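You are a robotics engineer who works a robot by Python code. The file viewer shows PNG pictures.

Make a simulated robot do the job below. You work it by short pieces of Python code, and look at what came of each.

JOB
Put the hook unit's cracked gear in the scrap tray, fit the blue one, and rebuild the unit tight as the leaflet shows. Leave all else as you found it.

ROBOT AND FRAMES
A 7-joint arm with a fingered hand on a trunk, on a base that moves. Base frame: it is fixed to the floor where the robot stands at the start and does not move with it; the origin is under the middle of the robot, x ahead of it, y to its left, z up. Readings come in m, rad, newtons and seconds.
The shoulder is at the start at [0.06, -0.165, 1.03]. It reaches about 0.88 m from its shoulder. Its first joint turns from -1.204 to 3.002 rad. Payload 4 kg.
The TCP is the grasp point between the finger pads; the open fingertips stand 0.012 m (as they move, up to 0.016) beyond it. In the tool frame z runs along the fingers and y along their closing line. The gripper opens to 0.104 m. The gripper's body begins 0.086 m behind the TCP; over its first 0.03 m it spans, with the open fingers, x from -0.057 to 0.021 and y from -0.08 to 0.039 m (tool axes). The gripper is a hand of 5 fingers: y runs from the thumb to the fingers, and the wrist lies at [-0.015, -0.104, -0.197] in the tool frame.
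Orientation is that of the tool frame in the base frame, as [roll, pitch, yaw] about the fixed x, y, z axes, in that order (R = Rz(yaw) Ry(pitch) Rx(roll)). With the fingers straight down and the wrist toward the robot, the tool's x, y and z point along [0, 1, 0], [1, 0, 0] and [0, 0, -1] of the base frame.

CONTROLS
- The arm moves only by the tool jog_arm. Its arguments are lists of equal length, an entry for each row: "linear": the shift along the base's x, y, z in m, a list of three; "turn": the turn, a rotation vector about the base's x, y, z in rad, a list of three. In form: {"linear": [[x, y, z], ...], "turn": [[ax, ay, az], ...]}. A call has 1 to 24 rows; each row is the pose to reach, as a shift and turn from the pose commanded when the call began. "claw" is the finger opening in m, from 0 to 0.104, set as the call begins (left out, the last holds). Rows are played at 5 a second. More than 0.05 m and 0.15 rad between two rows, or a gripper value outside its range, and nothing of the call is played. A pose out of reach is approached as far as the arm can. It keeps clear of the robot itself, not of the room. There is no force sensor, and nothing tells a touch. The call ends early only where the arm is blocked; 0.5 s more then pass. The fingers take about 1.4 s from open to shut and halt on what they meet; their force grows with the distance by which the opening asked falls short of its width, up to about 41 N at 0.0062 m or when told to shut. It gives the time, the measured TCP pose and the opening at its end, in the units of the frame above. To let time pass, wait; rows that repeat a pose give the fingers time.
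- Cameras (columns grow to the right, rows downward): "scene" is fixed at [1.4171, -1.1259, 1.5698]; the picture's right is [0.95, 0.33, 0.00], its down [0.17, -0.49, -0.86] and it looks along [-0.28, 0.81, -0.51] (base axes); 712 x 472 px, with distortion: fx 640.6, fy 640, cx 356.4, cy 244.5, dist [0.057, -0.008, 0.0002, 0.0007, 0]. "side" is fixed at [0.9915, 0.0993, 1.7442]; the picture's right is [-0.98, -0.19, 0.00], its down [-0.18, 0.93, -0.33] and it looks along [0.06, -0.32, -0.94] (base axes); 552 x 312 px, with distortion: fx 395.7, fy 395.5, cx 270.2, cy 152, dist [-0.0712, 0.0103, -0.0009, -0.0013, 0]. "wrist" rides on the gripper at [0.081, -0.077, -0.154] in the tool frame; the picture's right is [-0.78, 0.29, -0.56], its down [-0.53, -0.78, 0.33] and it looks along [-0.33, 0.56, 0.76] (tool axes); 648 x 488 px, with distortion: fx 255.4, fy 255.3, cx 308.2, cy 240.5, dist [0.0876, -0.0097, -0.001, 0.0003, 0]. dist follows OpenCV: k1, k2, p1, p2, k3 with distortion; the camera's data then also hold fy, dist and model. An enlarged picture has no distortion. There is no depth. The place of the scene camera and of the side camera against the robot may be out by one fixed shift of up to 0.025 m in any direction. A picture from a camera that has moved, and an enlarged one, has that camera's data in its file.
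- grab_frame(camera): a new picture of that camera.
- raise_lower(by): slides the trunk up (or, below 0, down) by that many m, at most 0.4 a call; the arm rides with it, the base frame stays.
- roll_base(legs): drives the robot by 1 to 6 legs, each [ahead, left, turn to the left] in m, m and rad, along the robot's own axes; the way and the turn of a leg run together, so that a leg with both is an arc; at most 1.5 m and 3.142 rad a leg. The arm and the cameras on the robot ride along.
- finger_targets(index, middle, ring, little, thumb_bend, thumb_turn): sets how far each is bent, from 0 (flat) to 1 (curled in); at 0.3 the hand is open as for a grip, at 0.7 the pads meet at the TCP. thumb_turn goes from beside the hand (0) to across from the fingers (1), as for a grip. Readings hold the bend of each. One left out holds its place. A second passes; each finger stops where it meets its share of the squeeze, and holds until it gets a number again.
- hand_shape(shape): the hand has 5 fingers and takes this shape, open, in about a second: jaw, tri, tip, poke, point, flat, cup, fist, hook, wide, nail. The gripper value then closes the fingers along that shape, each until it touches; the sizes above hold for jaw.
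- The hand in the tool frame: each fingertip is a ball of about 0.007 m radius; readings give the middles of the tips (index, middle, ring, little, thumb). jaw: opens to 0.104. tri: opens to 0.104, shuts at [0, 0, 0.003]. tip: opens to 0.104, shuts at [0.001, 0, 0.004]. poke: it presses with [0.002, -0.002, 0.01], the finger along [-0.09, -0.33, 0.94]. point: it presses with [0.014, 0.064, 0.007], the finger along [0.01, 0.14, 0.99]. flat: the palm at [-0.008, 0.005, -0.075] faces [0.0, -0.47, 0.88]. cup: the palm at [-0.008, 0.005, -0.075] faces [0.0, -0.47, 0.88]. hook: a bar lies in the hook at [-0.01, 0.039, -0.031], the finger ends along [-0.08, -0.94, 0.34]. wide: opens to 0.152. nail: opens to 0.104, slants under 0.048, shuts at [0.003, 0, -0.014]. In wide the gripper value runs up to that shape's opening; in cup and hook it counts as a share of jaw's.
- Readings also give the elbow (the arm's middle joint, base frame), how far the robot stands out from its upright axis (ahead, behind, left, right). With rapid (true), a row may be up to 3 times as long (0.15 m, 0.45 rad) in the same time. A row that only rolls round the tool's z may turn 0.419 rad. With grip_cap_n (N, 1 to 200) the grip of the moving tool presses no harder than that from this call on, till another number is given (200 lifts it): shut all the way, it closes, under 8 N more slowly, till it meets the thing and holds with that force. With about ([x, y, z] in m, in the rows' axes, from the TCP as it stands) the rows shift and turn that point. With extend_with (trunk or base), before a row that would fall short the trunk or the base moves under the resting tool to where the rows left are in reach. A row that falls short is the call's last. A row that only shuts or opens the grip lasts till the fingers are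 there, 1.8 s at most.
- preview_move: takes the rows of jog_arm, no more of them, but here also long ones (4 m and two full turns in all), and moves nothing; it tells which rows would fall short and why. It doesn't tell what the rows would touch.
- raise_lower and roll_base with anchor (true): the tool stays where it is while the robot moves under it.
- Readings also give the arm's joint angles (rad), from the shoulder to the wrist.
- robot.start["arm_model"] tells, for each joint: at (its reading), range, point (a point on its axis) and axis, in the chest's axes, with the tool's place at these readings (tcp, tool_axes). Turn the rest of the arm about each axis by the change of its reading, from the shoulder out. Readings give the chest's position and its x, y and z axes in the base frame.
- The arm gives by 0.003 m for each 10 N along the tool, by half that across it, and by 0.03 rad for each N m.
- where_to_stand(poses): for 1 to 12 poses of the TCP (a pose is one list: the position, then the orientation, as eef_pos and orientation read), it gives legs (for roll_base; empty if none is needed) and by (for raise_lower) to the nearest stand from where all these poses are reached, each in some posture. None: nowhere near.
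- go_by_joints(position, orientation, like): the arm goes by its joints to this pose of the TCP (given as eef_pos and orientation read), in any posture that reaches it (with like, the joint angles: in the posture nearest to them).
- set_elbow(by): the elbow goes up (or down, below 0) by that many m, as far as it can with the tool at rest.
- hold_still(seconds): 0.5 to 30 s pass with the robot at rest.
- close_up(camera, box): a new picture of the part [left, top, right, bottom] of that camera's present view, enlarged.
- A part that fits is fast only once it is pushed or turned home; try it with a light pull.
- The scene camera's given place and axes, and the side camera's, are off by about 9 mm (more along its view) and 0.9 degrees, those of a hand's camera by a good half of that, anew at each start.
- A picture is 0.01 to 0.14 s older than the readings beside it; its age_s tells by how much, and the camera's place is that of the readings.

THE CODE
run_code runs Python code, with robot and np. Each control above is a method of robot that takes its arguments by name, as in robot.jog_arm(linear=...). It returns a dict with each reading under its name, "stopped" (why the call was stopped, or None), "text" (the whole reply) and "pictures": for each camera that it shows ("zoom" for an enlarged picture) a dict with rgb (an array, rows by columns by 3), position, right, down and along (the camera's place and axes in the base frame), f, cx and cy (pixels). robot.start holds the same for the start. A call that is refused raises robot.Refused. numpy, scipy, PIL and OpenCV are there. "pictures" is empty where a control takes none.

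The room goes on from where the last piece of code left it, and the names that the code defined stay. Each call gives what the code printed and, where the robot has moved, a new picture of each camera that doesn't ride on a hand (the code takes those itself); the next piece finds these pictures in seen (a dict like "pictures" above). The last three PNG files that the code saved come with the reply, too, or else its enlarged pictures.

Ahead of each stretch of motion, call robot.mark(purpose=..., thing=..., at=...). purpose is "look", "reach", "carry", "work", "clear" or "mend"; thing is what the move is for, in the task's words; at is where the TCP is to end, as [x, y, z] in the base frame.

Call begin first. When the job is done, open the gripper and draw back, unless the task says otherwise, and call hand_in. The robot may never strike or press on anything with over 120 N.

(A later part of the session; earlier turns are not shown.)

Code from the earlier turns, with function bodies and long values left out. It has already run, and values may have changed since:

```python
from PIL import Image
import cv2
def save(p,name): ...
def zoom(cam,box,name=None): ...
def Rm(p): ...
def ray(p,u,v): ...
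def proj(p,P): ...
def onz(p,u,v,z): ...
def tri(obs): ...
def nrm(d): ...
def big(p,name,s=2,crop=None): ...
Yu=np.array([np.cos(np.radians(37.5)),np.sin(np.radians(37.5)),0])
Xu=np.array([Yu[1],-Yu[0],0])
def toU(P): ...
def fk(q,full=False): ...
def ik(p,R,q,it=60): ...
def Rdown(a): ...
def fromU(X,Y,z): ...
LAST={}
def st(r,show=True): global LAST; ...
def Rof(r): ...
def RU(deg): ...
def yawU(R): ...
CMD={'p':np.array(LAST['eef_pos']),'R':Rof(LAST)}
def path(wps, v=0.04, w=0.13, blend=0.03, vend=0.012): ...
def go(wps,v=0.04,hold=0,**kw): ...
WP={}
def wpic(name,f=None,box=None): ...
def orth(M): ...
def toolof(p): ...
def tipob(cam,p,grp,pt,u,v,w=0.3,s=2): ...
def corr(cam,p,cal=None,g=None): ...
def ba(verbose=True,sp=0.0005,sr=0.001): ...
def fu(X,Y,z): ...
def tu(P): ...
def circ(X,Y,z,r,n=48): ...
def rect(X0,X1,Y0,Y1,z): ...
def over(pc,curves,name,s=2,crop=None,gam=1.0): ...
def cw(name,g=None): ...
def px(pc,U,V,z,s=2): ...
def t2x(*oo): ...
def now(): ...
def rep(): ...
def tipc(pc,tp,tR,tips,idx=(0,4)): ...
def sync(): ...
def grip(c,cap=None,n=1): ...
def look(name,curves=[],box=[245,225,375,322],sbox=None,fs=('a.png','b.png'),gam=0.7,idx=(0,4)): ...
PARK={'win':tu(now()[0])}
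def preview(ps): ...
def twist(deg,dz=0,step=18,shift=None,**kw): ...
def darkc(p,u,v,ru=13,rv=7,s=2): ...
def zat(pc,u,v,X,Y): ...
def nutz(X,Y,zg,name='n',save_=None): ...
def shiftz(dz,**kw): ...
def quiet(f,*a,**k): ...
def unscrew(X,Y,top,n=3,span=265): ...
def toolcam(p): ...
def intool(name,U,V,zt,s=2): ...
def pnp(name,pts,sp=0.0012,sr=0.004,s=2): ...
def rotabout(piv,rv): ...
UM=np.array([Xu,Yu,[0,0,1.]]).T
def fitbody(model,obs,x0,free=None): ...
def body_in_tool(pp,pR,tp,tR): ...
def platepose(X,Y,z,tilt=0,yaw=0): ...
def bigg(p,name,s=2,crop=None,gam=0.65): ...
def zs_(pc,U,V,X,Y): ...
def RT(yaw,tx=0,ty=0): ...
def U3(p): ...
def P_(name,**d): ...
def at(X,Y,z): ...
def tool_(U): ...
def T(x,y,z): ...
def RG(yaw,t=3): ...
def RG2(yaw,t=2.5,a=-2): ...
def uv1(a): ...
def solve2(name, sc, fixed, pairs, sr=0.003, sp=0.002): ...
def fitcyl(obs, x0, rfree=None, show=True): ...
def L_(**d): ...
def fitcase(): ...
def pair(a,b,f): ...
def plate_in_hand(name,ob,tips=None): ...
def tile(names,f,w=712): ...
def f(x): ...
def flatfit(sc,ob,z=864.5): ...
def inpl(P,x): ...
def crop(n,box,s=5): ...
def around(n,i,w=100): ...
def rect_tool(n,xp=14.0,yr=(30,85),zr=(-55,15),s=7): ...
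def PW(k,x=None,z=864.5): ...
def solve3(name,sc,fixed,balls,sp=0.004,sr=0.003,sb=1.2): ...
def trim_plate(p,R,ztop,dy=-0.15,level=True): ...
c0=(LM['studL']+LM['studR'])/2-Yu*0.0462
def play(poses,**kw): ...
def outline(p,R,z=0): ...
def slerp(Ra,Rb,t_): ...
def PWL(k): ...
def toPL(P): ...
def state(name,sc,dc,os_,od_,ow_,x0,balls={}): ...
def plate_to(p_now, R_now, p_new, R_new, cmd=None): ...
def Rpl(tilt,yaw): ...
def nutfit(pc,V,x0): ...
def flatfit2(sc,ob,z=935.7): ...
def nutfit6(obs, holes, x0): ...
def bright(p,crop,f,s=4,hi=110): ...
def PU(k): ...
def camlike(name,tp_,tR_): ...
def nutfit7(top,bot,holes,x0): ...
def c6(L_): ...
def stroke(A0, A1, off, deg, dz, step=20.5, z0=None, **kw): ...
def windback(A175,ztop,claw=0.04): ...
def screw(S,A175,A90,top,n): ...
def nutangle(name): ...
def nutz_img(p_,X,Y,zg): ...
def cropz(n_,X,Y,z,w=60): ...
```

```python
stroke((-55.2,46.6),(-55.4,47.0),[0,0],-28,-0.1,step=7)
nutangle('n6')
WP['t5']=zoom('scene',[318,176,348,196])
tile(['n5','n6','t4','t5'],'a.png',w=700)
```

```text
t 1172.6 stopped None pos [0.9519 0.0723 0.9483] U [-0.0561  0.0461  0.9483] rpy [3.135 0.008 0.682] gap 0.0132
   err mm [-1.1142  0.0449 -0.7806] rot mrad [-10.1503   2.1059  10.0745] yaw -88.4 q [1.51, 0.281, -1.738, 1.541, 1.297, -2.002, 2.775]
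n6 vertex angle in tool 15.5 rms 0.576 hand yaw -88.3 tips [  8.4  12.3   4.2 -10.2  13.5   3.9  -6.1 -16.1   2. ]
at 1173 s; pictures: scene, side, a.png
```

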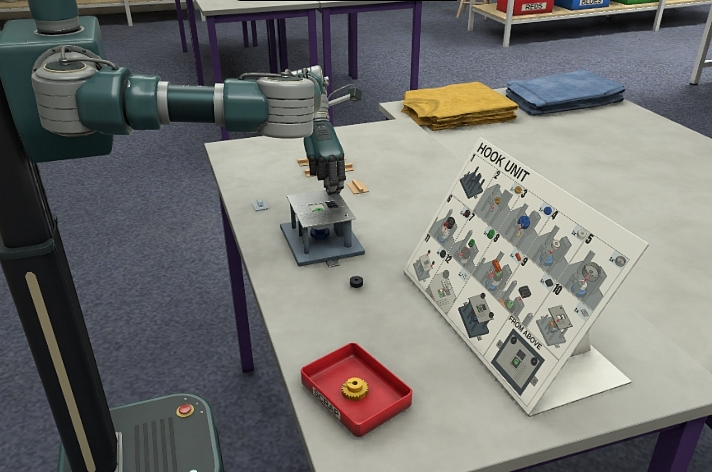

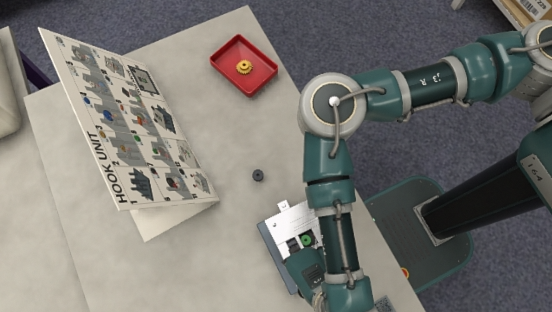

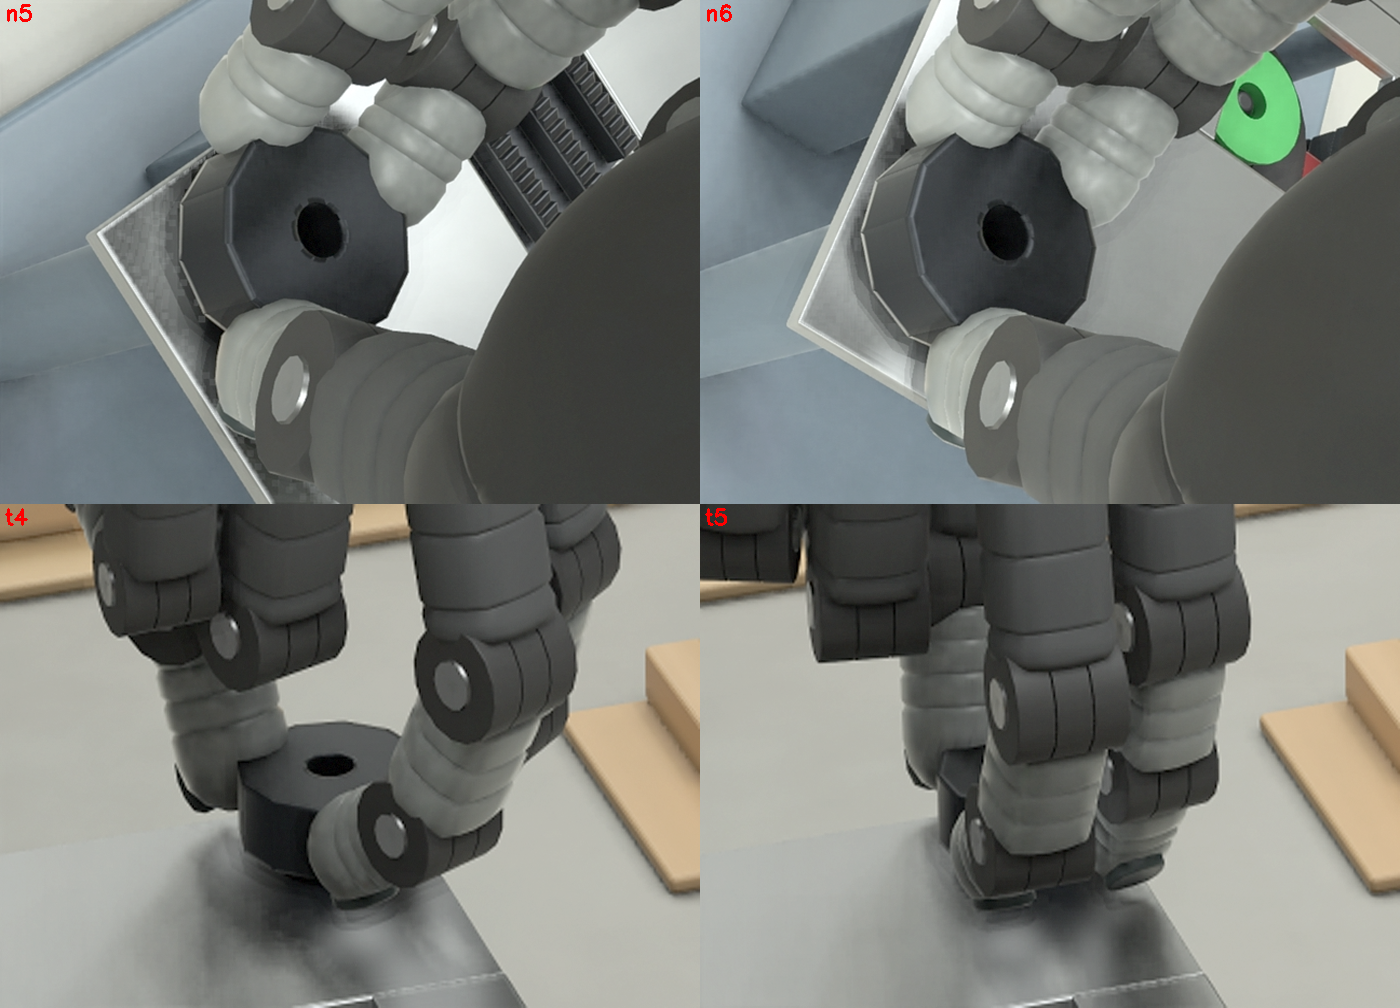

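```python
quiet(grip,0.04)
y0=yawU(CMD['R']);p0_=CMD['p'].copy();p1_=fu(-54.3,46.5,949.4)
play([(p0_+(p1_-p0_)*t_,RU(y0+(15-y0)*t_)) for t_ in np.arange(1,7)/6])
zL=nutz(-56.05,46.2,950.05,name='nL1')
WP['t6']=zoom('scene',[318,176,348,196])
def nutfit_scene(n_,X,Y,z0,box=None,use=None):
    # edge-based fit of height and angle of the 12-gon on its known axis
    p_=WP[n_];sc_=corr('s',p_);g_=cv2.GaussianBlur(p_['rgb'].astype(np.float32).mean(2),(0,0),0.8);gy,gx=np.gradient(g_)
    best=[]
    for z_ in np.arange(z0-0.5,z0+0.5,0.02):
        for a0 in np.arange(0,30,1.0):
            an=np.radians(a0+np.arange(13)*30);sc_e=0
            for dz,rng in use:
                V_=np.c_[X+13.45*np.cos(an),Y+13.45*np.sin(an),np.full(13,z_+dz)]
                for i in range(12):
                    am=(np.degrees(an[i])+15+180)%360-180
                    pts_=V_[i]+np.linspace(0.1,0.9,9)[:,None]*(V_[i+1]-V_[i]);aa=(np.degrees(np.arctan2(pts_[:,1]-Y,pts_[:,0]-X))-rng[0])%360
                    pts_=pts_[aa<(rng[1]-rng[0])]
                    if len(pts_)==0: continue
                    uv=proj(sc_,c0*[1,1,0]+(pts_@UM.T)/1000).astype(np.float32)
                    sc_e+=np.hypot(cv2.remap(gx,uv[None,:,0],uv[None,:,1],cv2.INTER_LINEAR),cv2.remap(gy,uv[None,:,0],uv[None,:,1],cv2.INTER_LINEAR)).sum()
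            best.append((sc_e,z_,a0))
    return max(best)
Image.fromarray(np.hstack([cropz('w7s',-56,46.2,950),cropz('nL1',-56,46.2,950),cropz('w9s',-56,46.2,950)])).save('b.png')
for n_ in ('w7s','nL1'): print(n_,proj(corr('s',WP[n_]),fu(-56,46.2,950))[0])
```

```text
t 1176.0 stopped None pos [0.9508 0.0737 0.9486] U [-0.0579  0.0461  0.9486] rpy [3.137 0.001 2.492] gap 0.0414
   err mm [-2.4872  2.622  -0.8   ] rot mrad [ 3.0436 -3.5817  4.9081] yaw 15.3 q [1.766, 0.7, -2.084, 2.039, 0.819, -0.925, 1.405]
nut top [-56.0931  46.0467 950.2285]
w7s [359.9912 255.0607]
nL1 [353.8456 218.9231]
at 1176 s; pictures: scene, side, b.png
```

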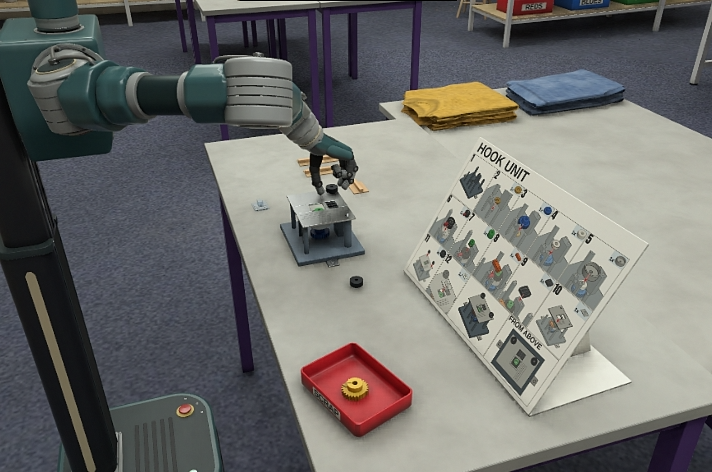

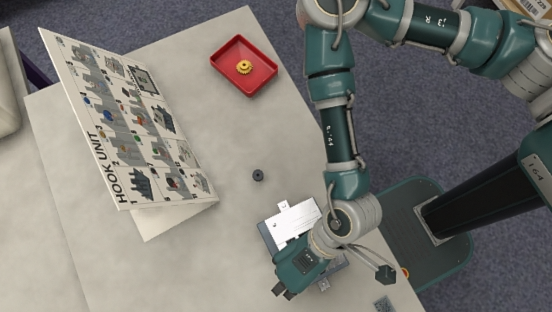

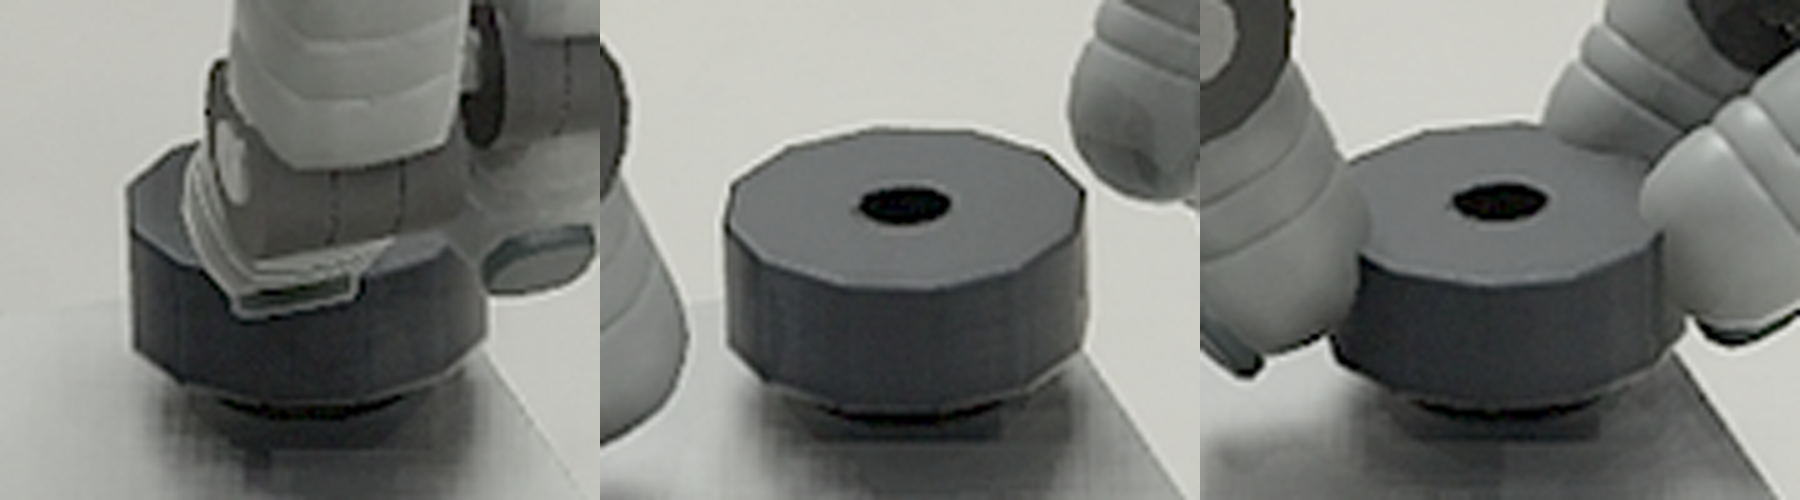

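```python
def nutfit_scene(n_,X,Y,z0,use,dzr=0.4):
    p_=WP[n_];sc_=corr('s',p_);g_=cv2.GaussianBlur(p_['rgb'].astype(np.float32).mean(2),(0,0),0.7);gy,gx=np.gradient(g_);gm=np.hypot(gx,gy).astype(np.float32)
    from scipy.ndimage import map_coordinates
    best=[]
    for a0 in np.arange(0,30,0.5):
        P_=[]
        for dz,rng in use:
            ph=np.arange(rng[0],rng[1],1.0);r_=13.0/np.cos(np.radians((ph-a0)%30-15))
            P_.append(np.c_[X+r_*np.cos(np.radians(ph)),Y+r_*np.sin(np.radians(ph)),np.full(len(ph),dz)])
        P_=np.vstack(P_)
        for z_ in np.arange(z0-dzr,z0+dzr,0.02):
            uv=proj(sc_,c0+((P_+[0,0,z_])@UM.T)/1000)
            best.append((map_coordinates(gm,[uv[:,1],uv[:,0]],order=3,prefilter=False).mean(),z_,a0))
    b_=max(best);return np.round(b_,2)
# silhouettes against the plate: lower edge on the near side; upper edge at far left
useA=[(-10.2,(-95,-50)),(-10.2,(25,65)),(-0.25,(-150,-112))]
for n_,z0 in (('w7s',950.2),('nL1',950.2)): print(n_,nutfit_scene(n_,-56.05,46.1,z0,useA))
useB=[(-0.25,(95,240))]
for n_,z0 in (('nL1',950.2),('t6',950.2),('w127s',950.6),('w10s',951),('w11s',951.7)): print(n_,nutfit_scene(n_,-56.05,46.1,z0,useB))
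useC=[(-0.25,(160,205))]
for n_,z0 in (('t0',950.2),('t1',950.2),('t2',950.2),('t3',950.1),('t4',950.1),('t6',950.2),('w9s',950.5)): print(n_,nutfit_scene(n_,-56.05,46.1,z0,useC))
print('w4s',nutfit_scene('w4s',-56.05,46.1,950.2,[(-10.2,(25,65)),(-0.25,(85,125))]),nutfit_scene('nL1',-56.05,46.1,950.2,[(-10.2,(25,65)),(-0.25,(85,125))]))
```

```text
w7s [ 30.5  950.52  29.5 ]
nL1 [ 32.84 950.4   22.5 ]
nL1 [ 48.58 950.3   23.5 ]
t6 [ 36.91 950.26  21.5 ]
w127s [ 40.36 950.62   7.  ]
w10s [ 35.32 951.1    1.5 ]
w11s [ 38.06 951.86  25.5 ]
t0 [ 36.06 950.22  26.5 ]
t1 [ 34.89 950.2   16.  ]
t2 [ 32.77 950.18   8.5 ]
t3 [ 38.07 950.14  23.5 ]
t4 [ 23.9  950.12   5.  ]
t6 [ 33.87 950.26  22.5 ]
w9s [ 46.18 950.64   7.5 ]
w4s [ 35.15 950.52  29.5 ] [ 38.33 950.3   22.5 ]
at 1176 s; pictures: none, as the robot has not moved
```

```python
NR=fu(190,20,863.2)
cmdU=tu(CMD['p'])
robot.mark(purpose='reach',thing='right thumb nut',at=[float(a) for a in NR])
wps=[(fu(*(cmdU+[0,0,22])),RU(15),0.015),(fu(-20,44,985),RU(20)),(fu(110,30,980),RU(36)),(fu(180,21,930),RU(45)),(NR+[0,0,0.016],RU(45),0.015)]
r=preview([(w[0],w[1]) for w in wps]);assert 'every row' in r['text']
go(wps,v=0.04)
pc,sc=look('w128',[],idx=(0,1,4))
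```

```text
every row is in reach
fingertips at the last pose, as now bent (base frame): [[1.075, -0.11, 0.875], [1.093, -0.112, 0.875], [1.105, -0.148, 0.935], [1.115, -0.151, 0.941], [1.078, -0.167, 0.876]]
t 1179.3 stopped None pos [ 1.0817 -0.1387  0.8782] U [0.1903 0.0207 0.8782] rpy [ 3.136 -0.001  3.008] gap 0.0414
   err mm [ 0.7163  0.1704 -1.    ] rot mrad [ 5.6757  0.2538 -2.6957] yaw 44.8 q [1.627, 1.286, -2.117, 1.73, 1.927, -0.497, -0.653]
w128 tool U [190.124   19.9091 878.4099] yaw 45.08 tilt mrad [-2.3283  6.3502]
at 1179 s; pictures: scene, side, a.png, b.png
```

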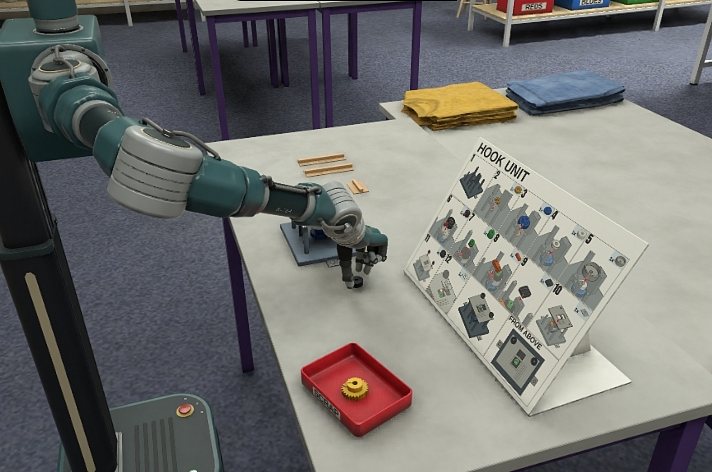

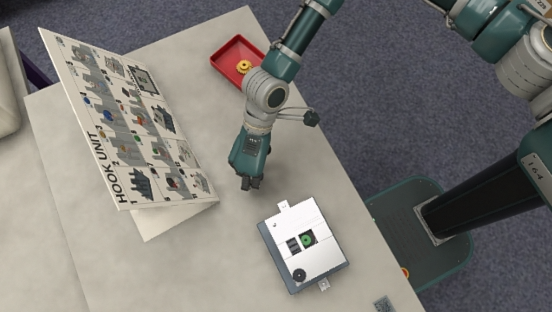

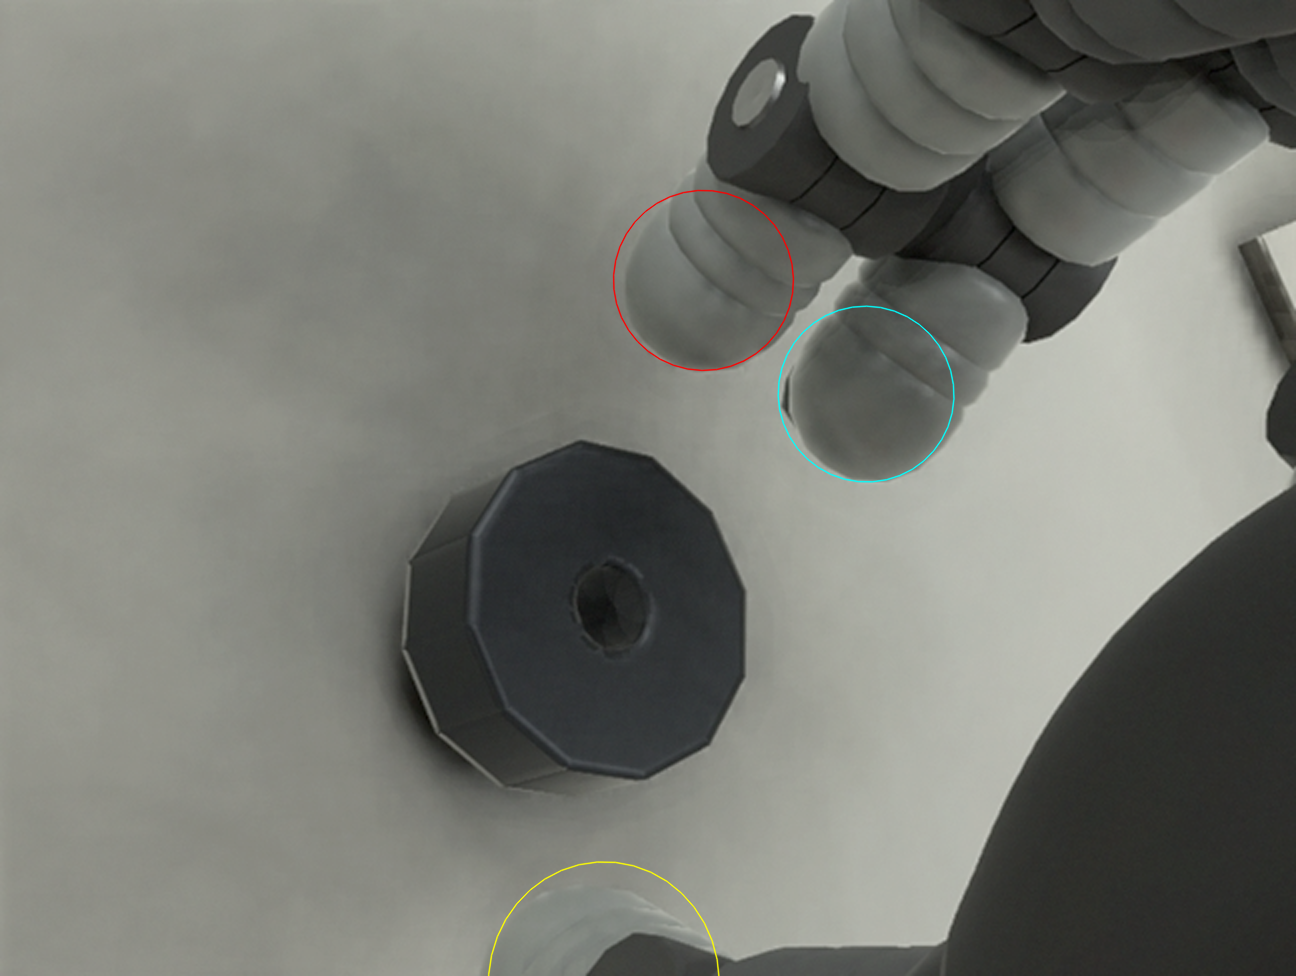

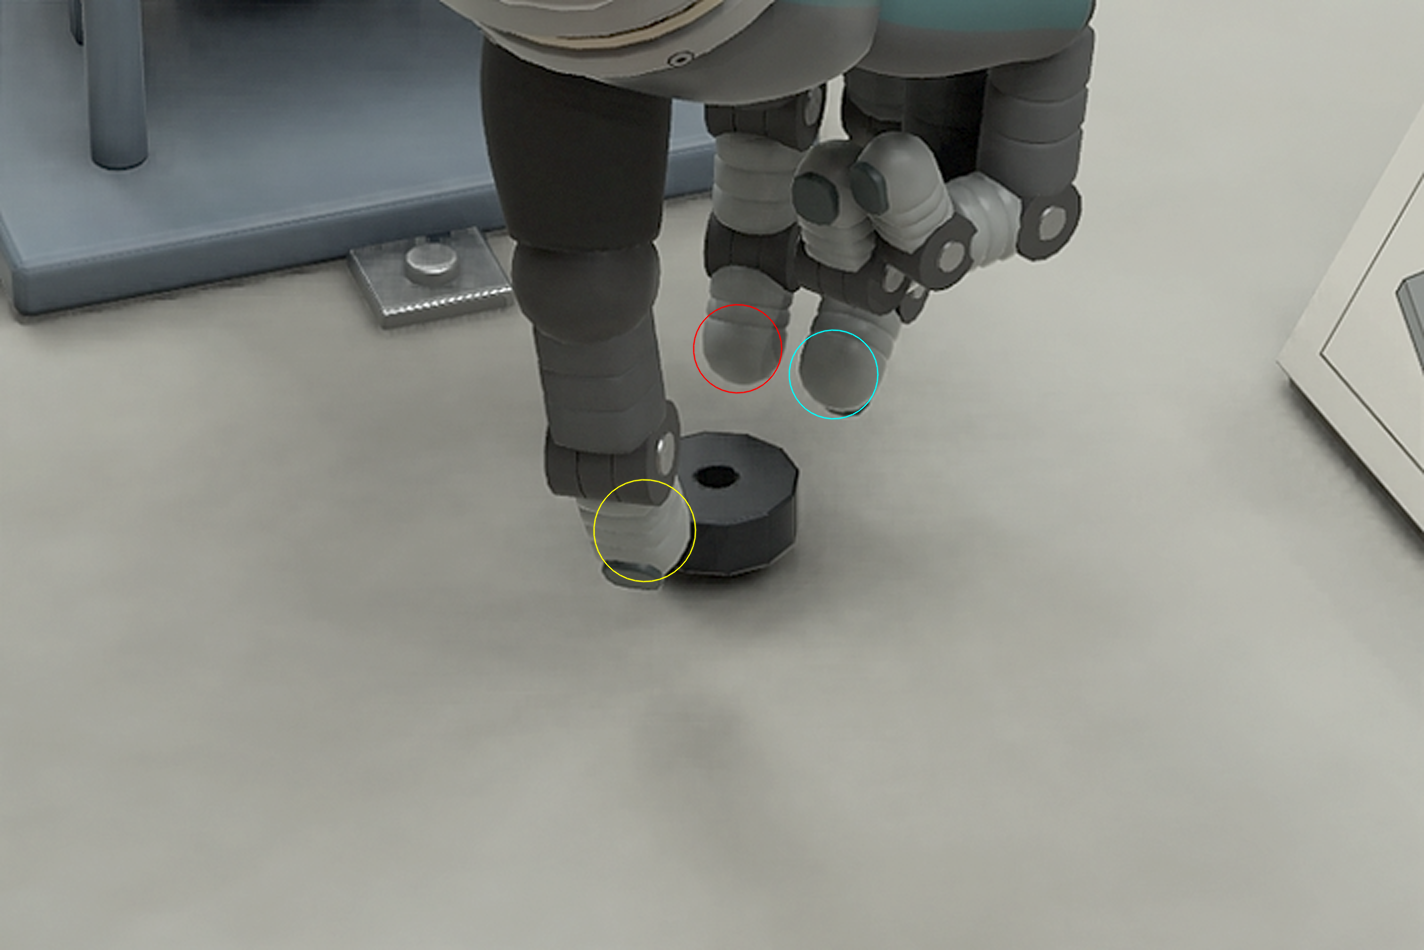

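```python
import inspect
V=[(581,440),(653,456),(711,511),(745,590),(745,675),(711,743),(645,779),(566,766),(505,710),(469,621),(471,532),(513,467)]
xn=nutfit(pc,V,[188,21,865])
print(t2x((pc,611,607),(sc,716,476)))
print(tu(CMD['p']),yawU(CMD['R']), LAST['fingertips'], LAST.keys())
print(PARK)
tp,tR=toolof(WP['w128'])
print(tu(tp))
over(pc,[circ(xn[0],xn[1],xn[2],13)]+tipc(pc,tp,tR,LAST['fingertips'],(0,1,4)),'a.png',gam=0.7)
over(sc,[circ(xn[0],xn[1],xn[2],13)]+tipc(sc,tp,tR,LAST['fingertips'],(0,1,4)),'b.png',gam=0.7)
```

```text
nut [186.6486  20.5366 865.0329] vertex angle 19.689402948337204 rms 0.5815270664811506
(array([186.6069,  20.9695, 865.4678]), array([0.73, 0.73]))
[190.   20.  879.2] 45.00000000000001 [[0.009, 0.0268, 0.0039], [-0.0085, 0.0266, 0.0038], [-0.0249, -0.0069, -0.0558], [-0.0361, -0.0074, -0.0623], [-0.0016, -0.0274, 0.0026]] dict_keys(['stopped', 'text', 'time', 'eef_pos', 'orientation', 'finger_gap', 'shape', 'bend', 'fingertips', 'joint angles', 'elbow', "joints allow a turn about the tool's z of", 'trunk travel left (down, up)', 'robot x, y, heading', 'stands out', 'chest position', 'chest axes', 'pictures'])
{'win': array([-194.5883,  -90.4849,  870.3837]), 'nutL': array([-190. ,  -10. ,  863.2]), 'nutR': array([190. ,  20. , 863.2]), 'dog': array([-232. ,  159.8,  869.8]), 'bar': array([-197.6117,  161.0045,  870.5841]), 'bob': array([265. ,   5. , 866.8]), 'case': array([265. , -70. , 867.7]), 'cup': array([178., -70., 864.]), 'spacer': array([-341.9428,   69.    ,  869.6   ])}
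[190.124   19.9091 878.4099]
at 1179 s; pictures: a.png, b.png
```

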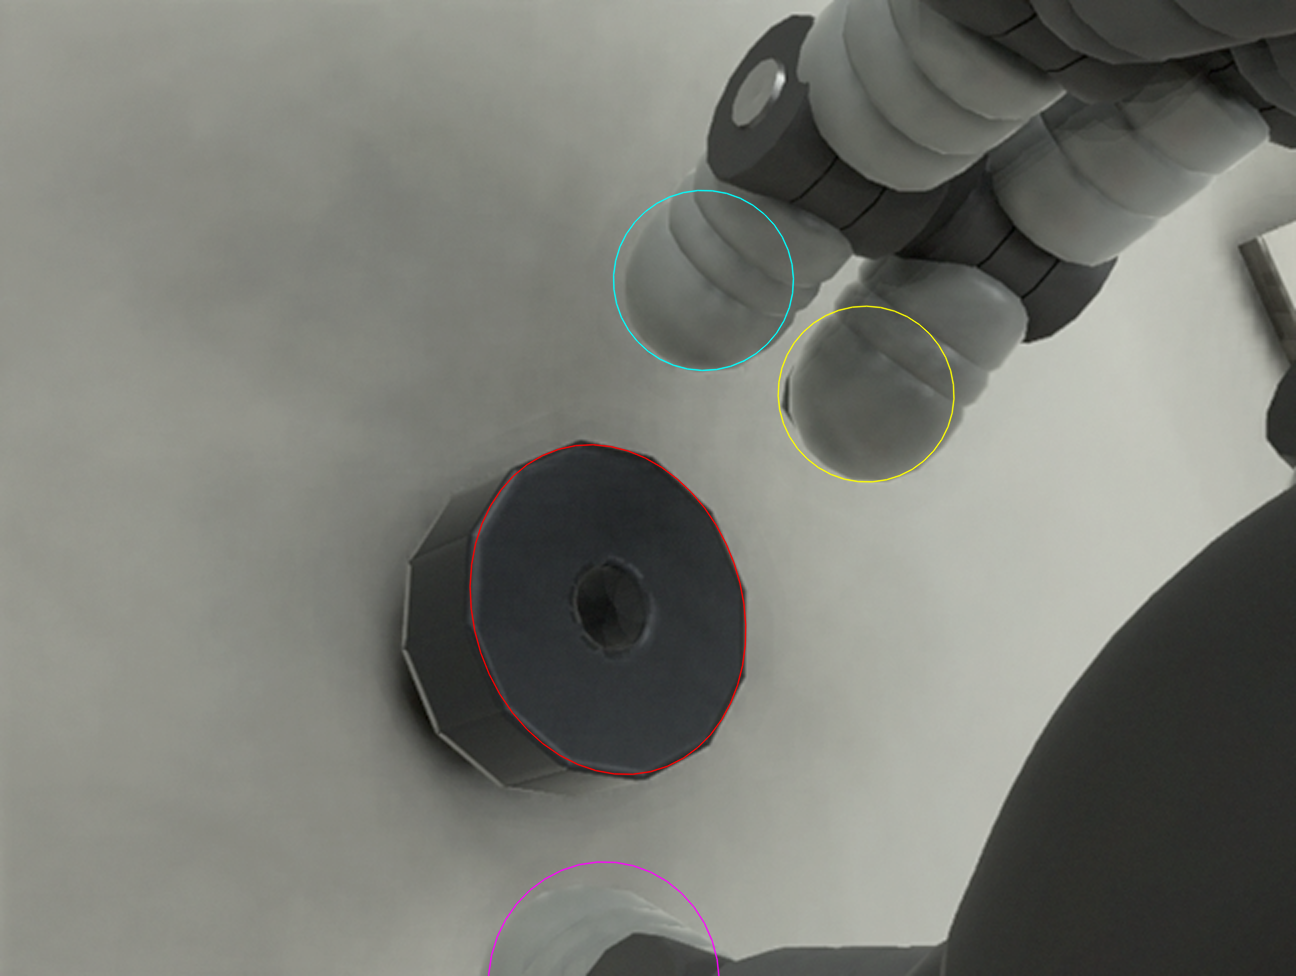

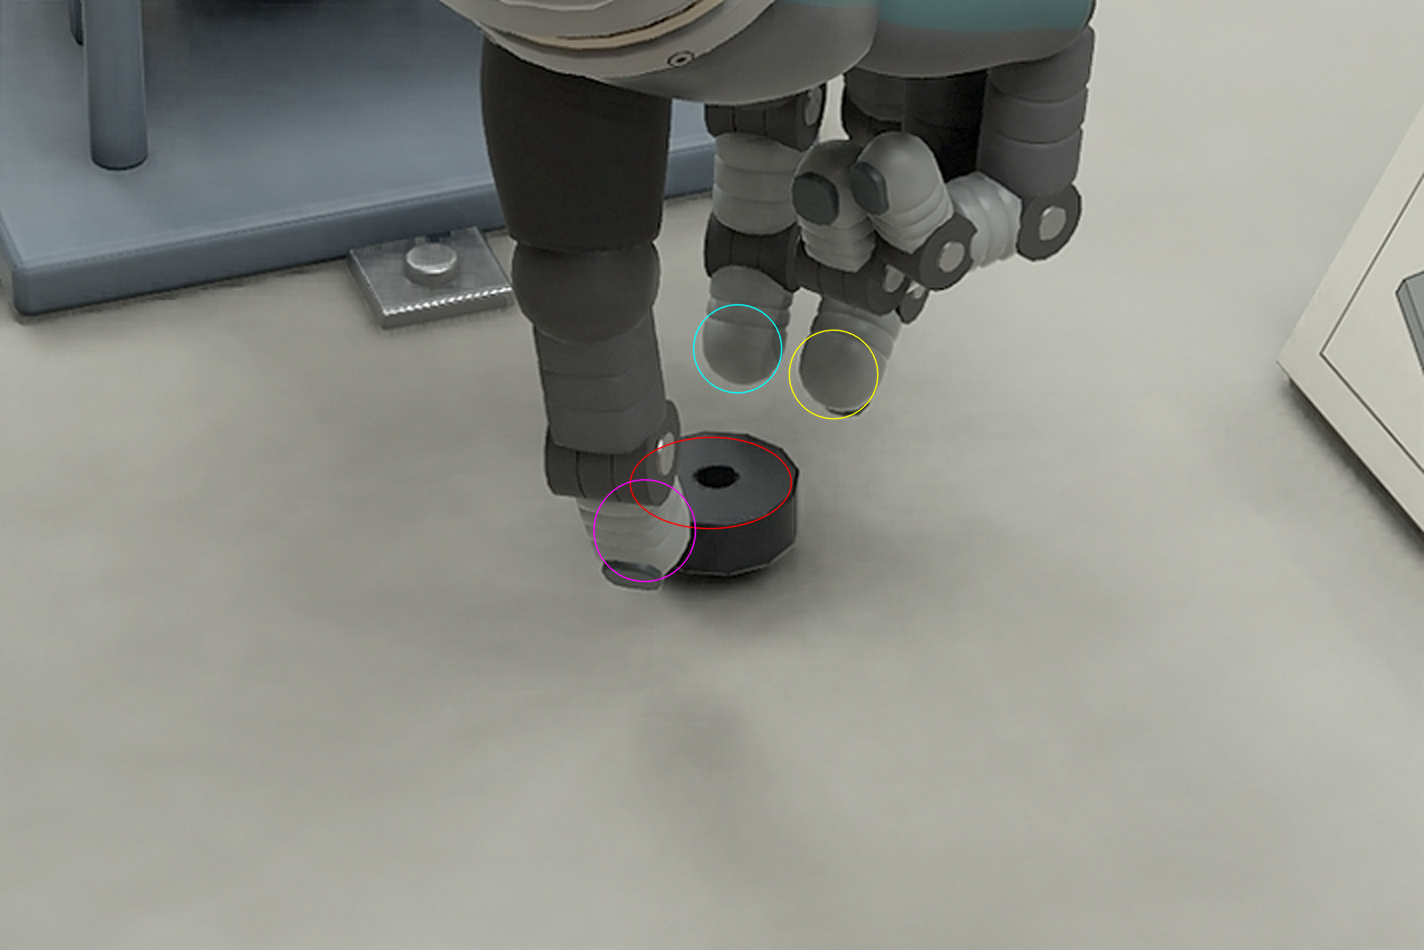

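```python
ydir=np.degrees(np.arctan2(CMD['R'][:,1]@Yu,CMD['R'][:,1]@Xu));print(ydir)
flat=(np.degrees(xn[3])+15)%30
dy=((flat-ydir+15)%30)-15;print('dyaw',dy)
yw=45+dy
robot.mark(purpose='reach',thing='right thumb nut',at=[float(a) for a in fu(186.5,20.6,864.5)])
go([(fu(186.5,20.6,873),RU(yw)),(fu(186.5,20.6,864.5),RU(yw))],v=0.025)
grip(0.0,cap=20)
pc,sc=look('w129',[circ(186.6,20.5,865,13)],idx=(0,1,4))
```

```text
135.0
dyaw -10.310597051662796
t 1180.5 stopped None pos [ 1.08   -0.1354  0.8625] U [0.1866 0.0213 0.8625] rpy [ 3.138 -0.002  2.84 ] gap 0.0414
   err mm [ 0.6709  0.3284 -2.    ] rot mrad [4.0285 0.8239 9.2573] yaw 35.2 q [1.656, 1.283, -2.192, 1.789, 1.613, -0.394, -0.209]
t 1182.2 stopped None pos [ 1.0801 -0.1354  0.8626] U [0.1867 0.0214 0.8626] rpy [ 3.138 -0.002  2.84 ] gap 0.0181
   err mm [ 0.7709  0.3284 -1.9   ] rot mrad [4.0285 0.8239 9.2573] yaw 35.2 q [1.656, 1.283, -2.192, 1.789, 1.613, -0.396, -0.209]
   tips [  9.1  14.9   4.   -8.8  14.4   3.1 -25.4  -6.9 -60.9 -34.9  -8.  -67.1   1.1 -18.1   3.5]
w129 tool U [185.9326  19.8996 863.7863] yaw 35.18 tilt mrad [-4.0756  3.381 ]
at 1182 s; pictures: scene, side, a.png, b.png
```

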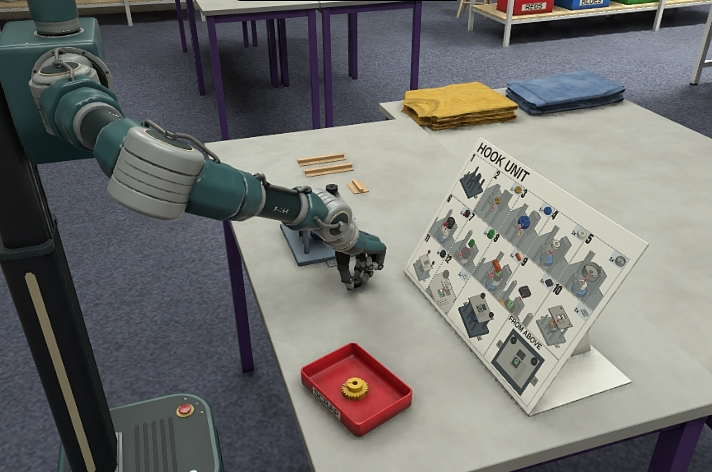

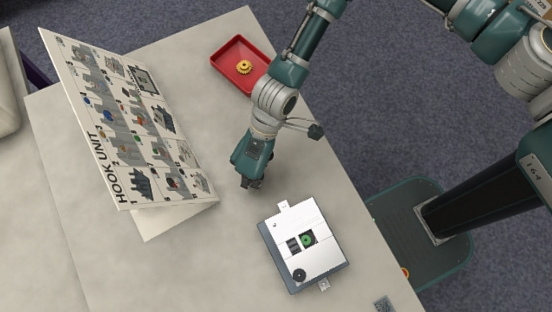

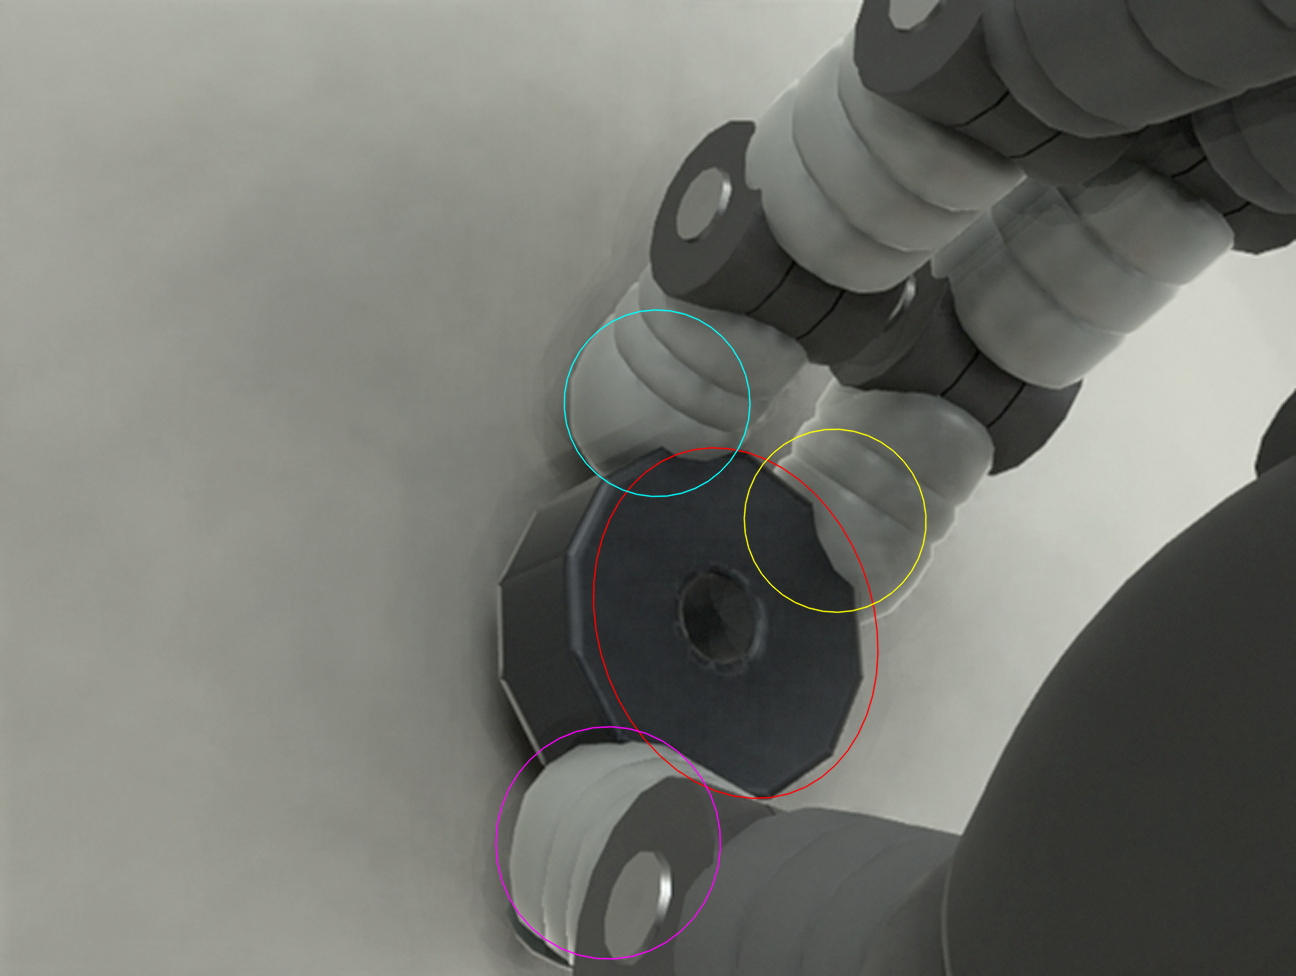

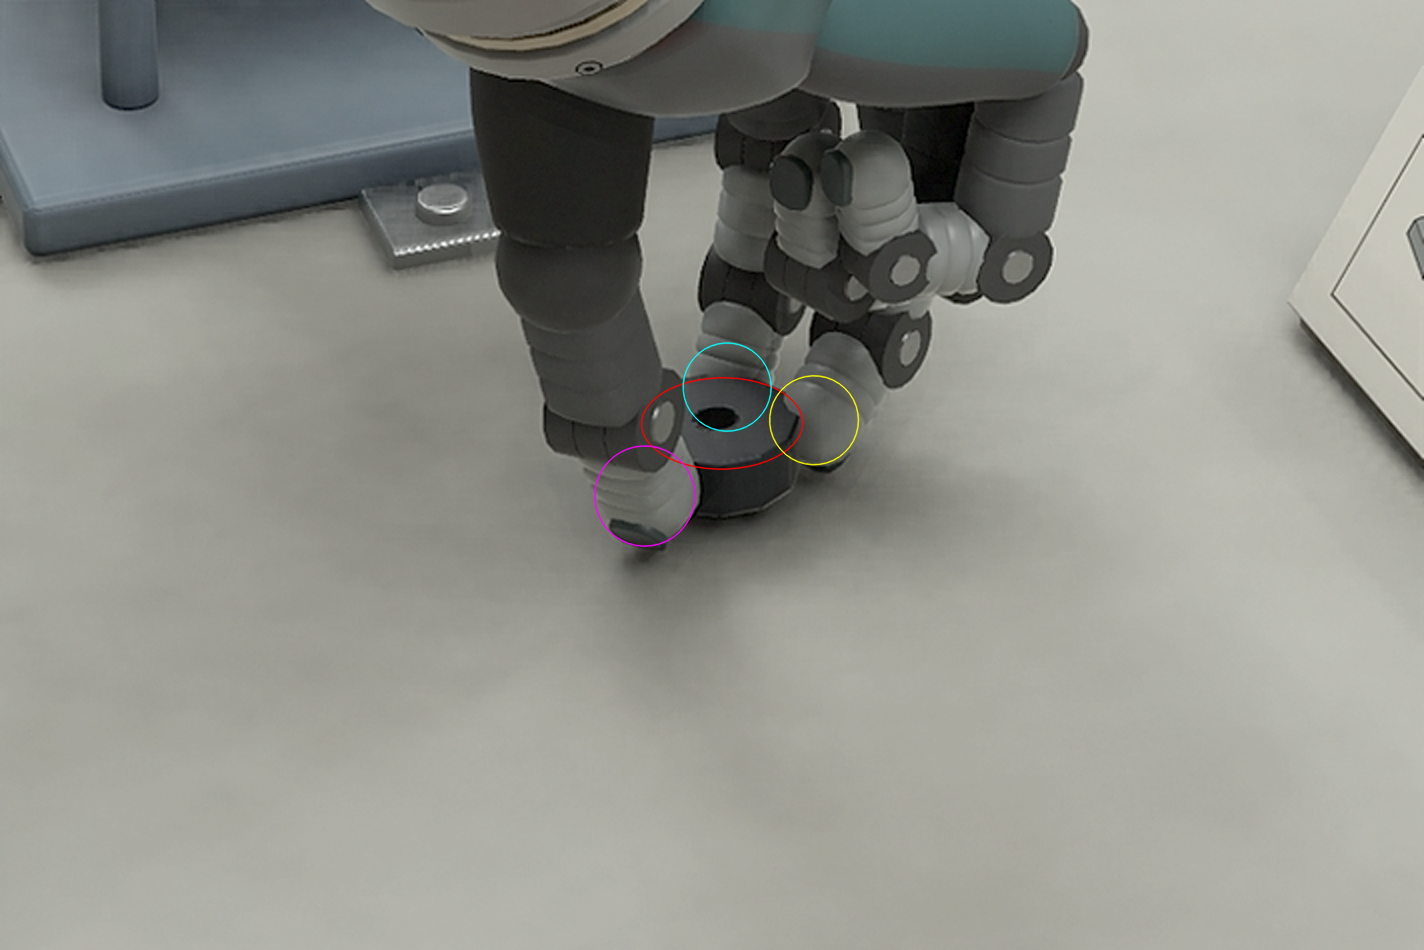

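```python
wps=[(fu(186.5,20.6,885),RU(yw),0.05),(fu(165,26,955),RU(80)),(fu(100,40,978),RU(140)),(fu(58,46.5,972),RU(175)),(fu(58,46.5,958.5),RU(175),0.03)]
ps=path(wps,v=0.08);print(len(ps))
for p,R in ps: print(np.round(tu(p),1),round(yawU(R),1))
preview(ps[:24]);
```

```text
24
[186.5  20.6 878.3] 34.7
[185.5  20.8 888.2] 36.8
[183.6  21.3 894.6] 40.9
[180.8  22.  903.5] 46.6
[177.6  22.8 914.1] 53.5
[174.1  23.7 925.5] 60.9
[170.6  24.6 936.9] 68.3
[167.1  25.5 948.2] 75.6
[161.8  26.7 956.1] 83.0
[153.8  28.4 959. ] 90.3
[145.8  30.1 961.8] 97.7
[137.9  31.8 964.6] 105.1
[130.1  33.5 967.3] 112.2
[122.2  35.2 970.2] 119.5
[114.2  36.9 973. ] 126.9
[106.2  38.7 975.8] 134.3
[ 98.1  40.3 977.7] 141.6
[ 89.2  41.7 976.5] -211.0
[ 80.4  43.  975.2] -203.7
[ 72.1  44.3 974. ] -196.7
[ 65.7  45.3 973.1] -191.4
[ 60.8  46.1 972.4] -187.3
[ 58.   46.5 970.4] -185.0
[ 58.   46.5 958.5] -185.0
every row is in reach
fingertips at the last pose, as now bent (base frame): [[1.014, -0.033, 0.954], [1.005, -0.017, 0.955], [1.014, 0.008, 1.019], [1.01, 0.017, 1.025], [1.037, -0.008, 0.955]]
at 1182 s; pictures: scene, side
```

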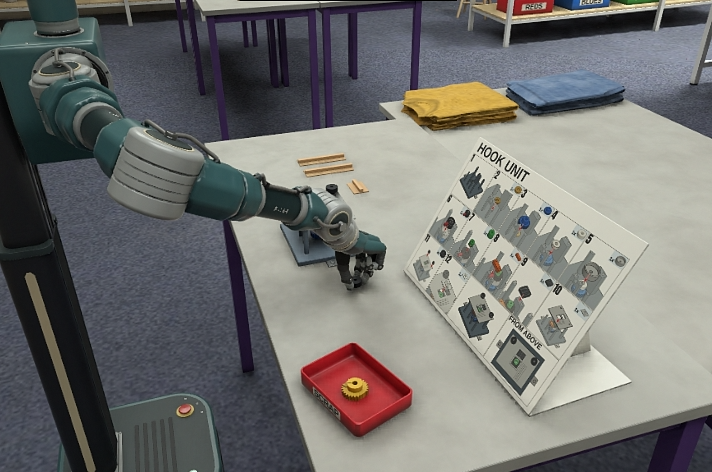

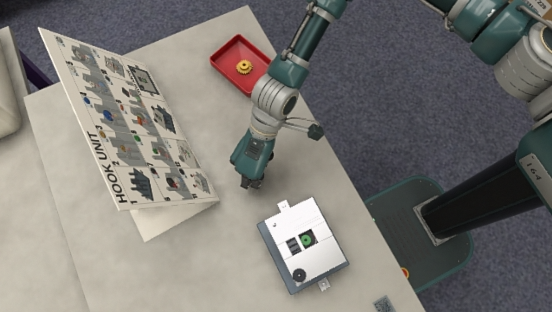

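```python
robot.mark(purpose='carry',thing='right thumb nut',at=[float(a) for a in fu(58,46.5,958.5)])
r=play(ps)
print(np.array(r['fingertips']).ravel()*1000)
pc,sc=look('w130',[circ(56,46.2,941.3,2.5),circ(56,46.2,935.85,5)],sbox=[320,180,390,227],idx=(0,1,4))
p=wpic('w130f',box=[140,130,470,378]);over(cw('w130f'),[circ(56,46.2,941.3,2.5)],'c.png',gam=0.7)
```

```text
t 1187.6 stopped None pos [ 1.0219 -0.0173  0.9578] U [0.0576 0.0471 0.9578] rpy [ 3.136 -0.001 -1.003] gap 0.018
   err mm [ 0.2489  0.7155 -0.7   ] rot mrad [-3.8495  4.1784  0.5615] yaw -185.0 q [1.593, 0.532, -1.868, 1.171, 2.114, -1.82, -2.445]
[  9.1  14.9   4.   -9.7  14.2   4.3 -25.1  -3.6 -65.2 -37.3  -6.2 -69.5  -0.4 -18.1   3.2]
w130 tool U [ 57.6284  44.8421 958.1382] yaw -184.84 tilt mrad [-1.7766 -5.4083]
at 1188 s; pictures: scene, side, a.png, b.png, c.png
```

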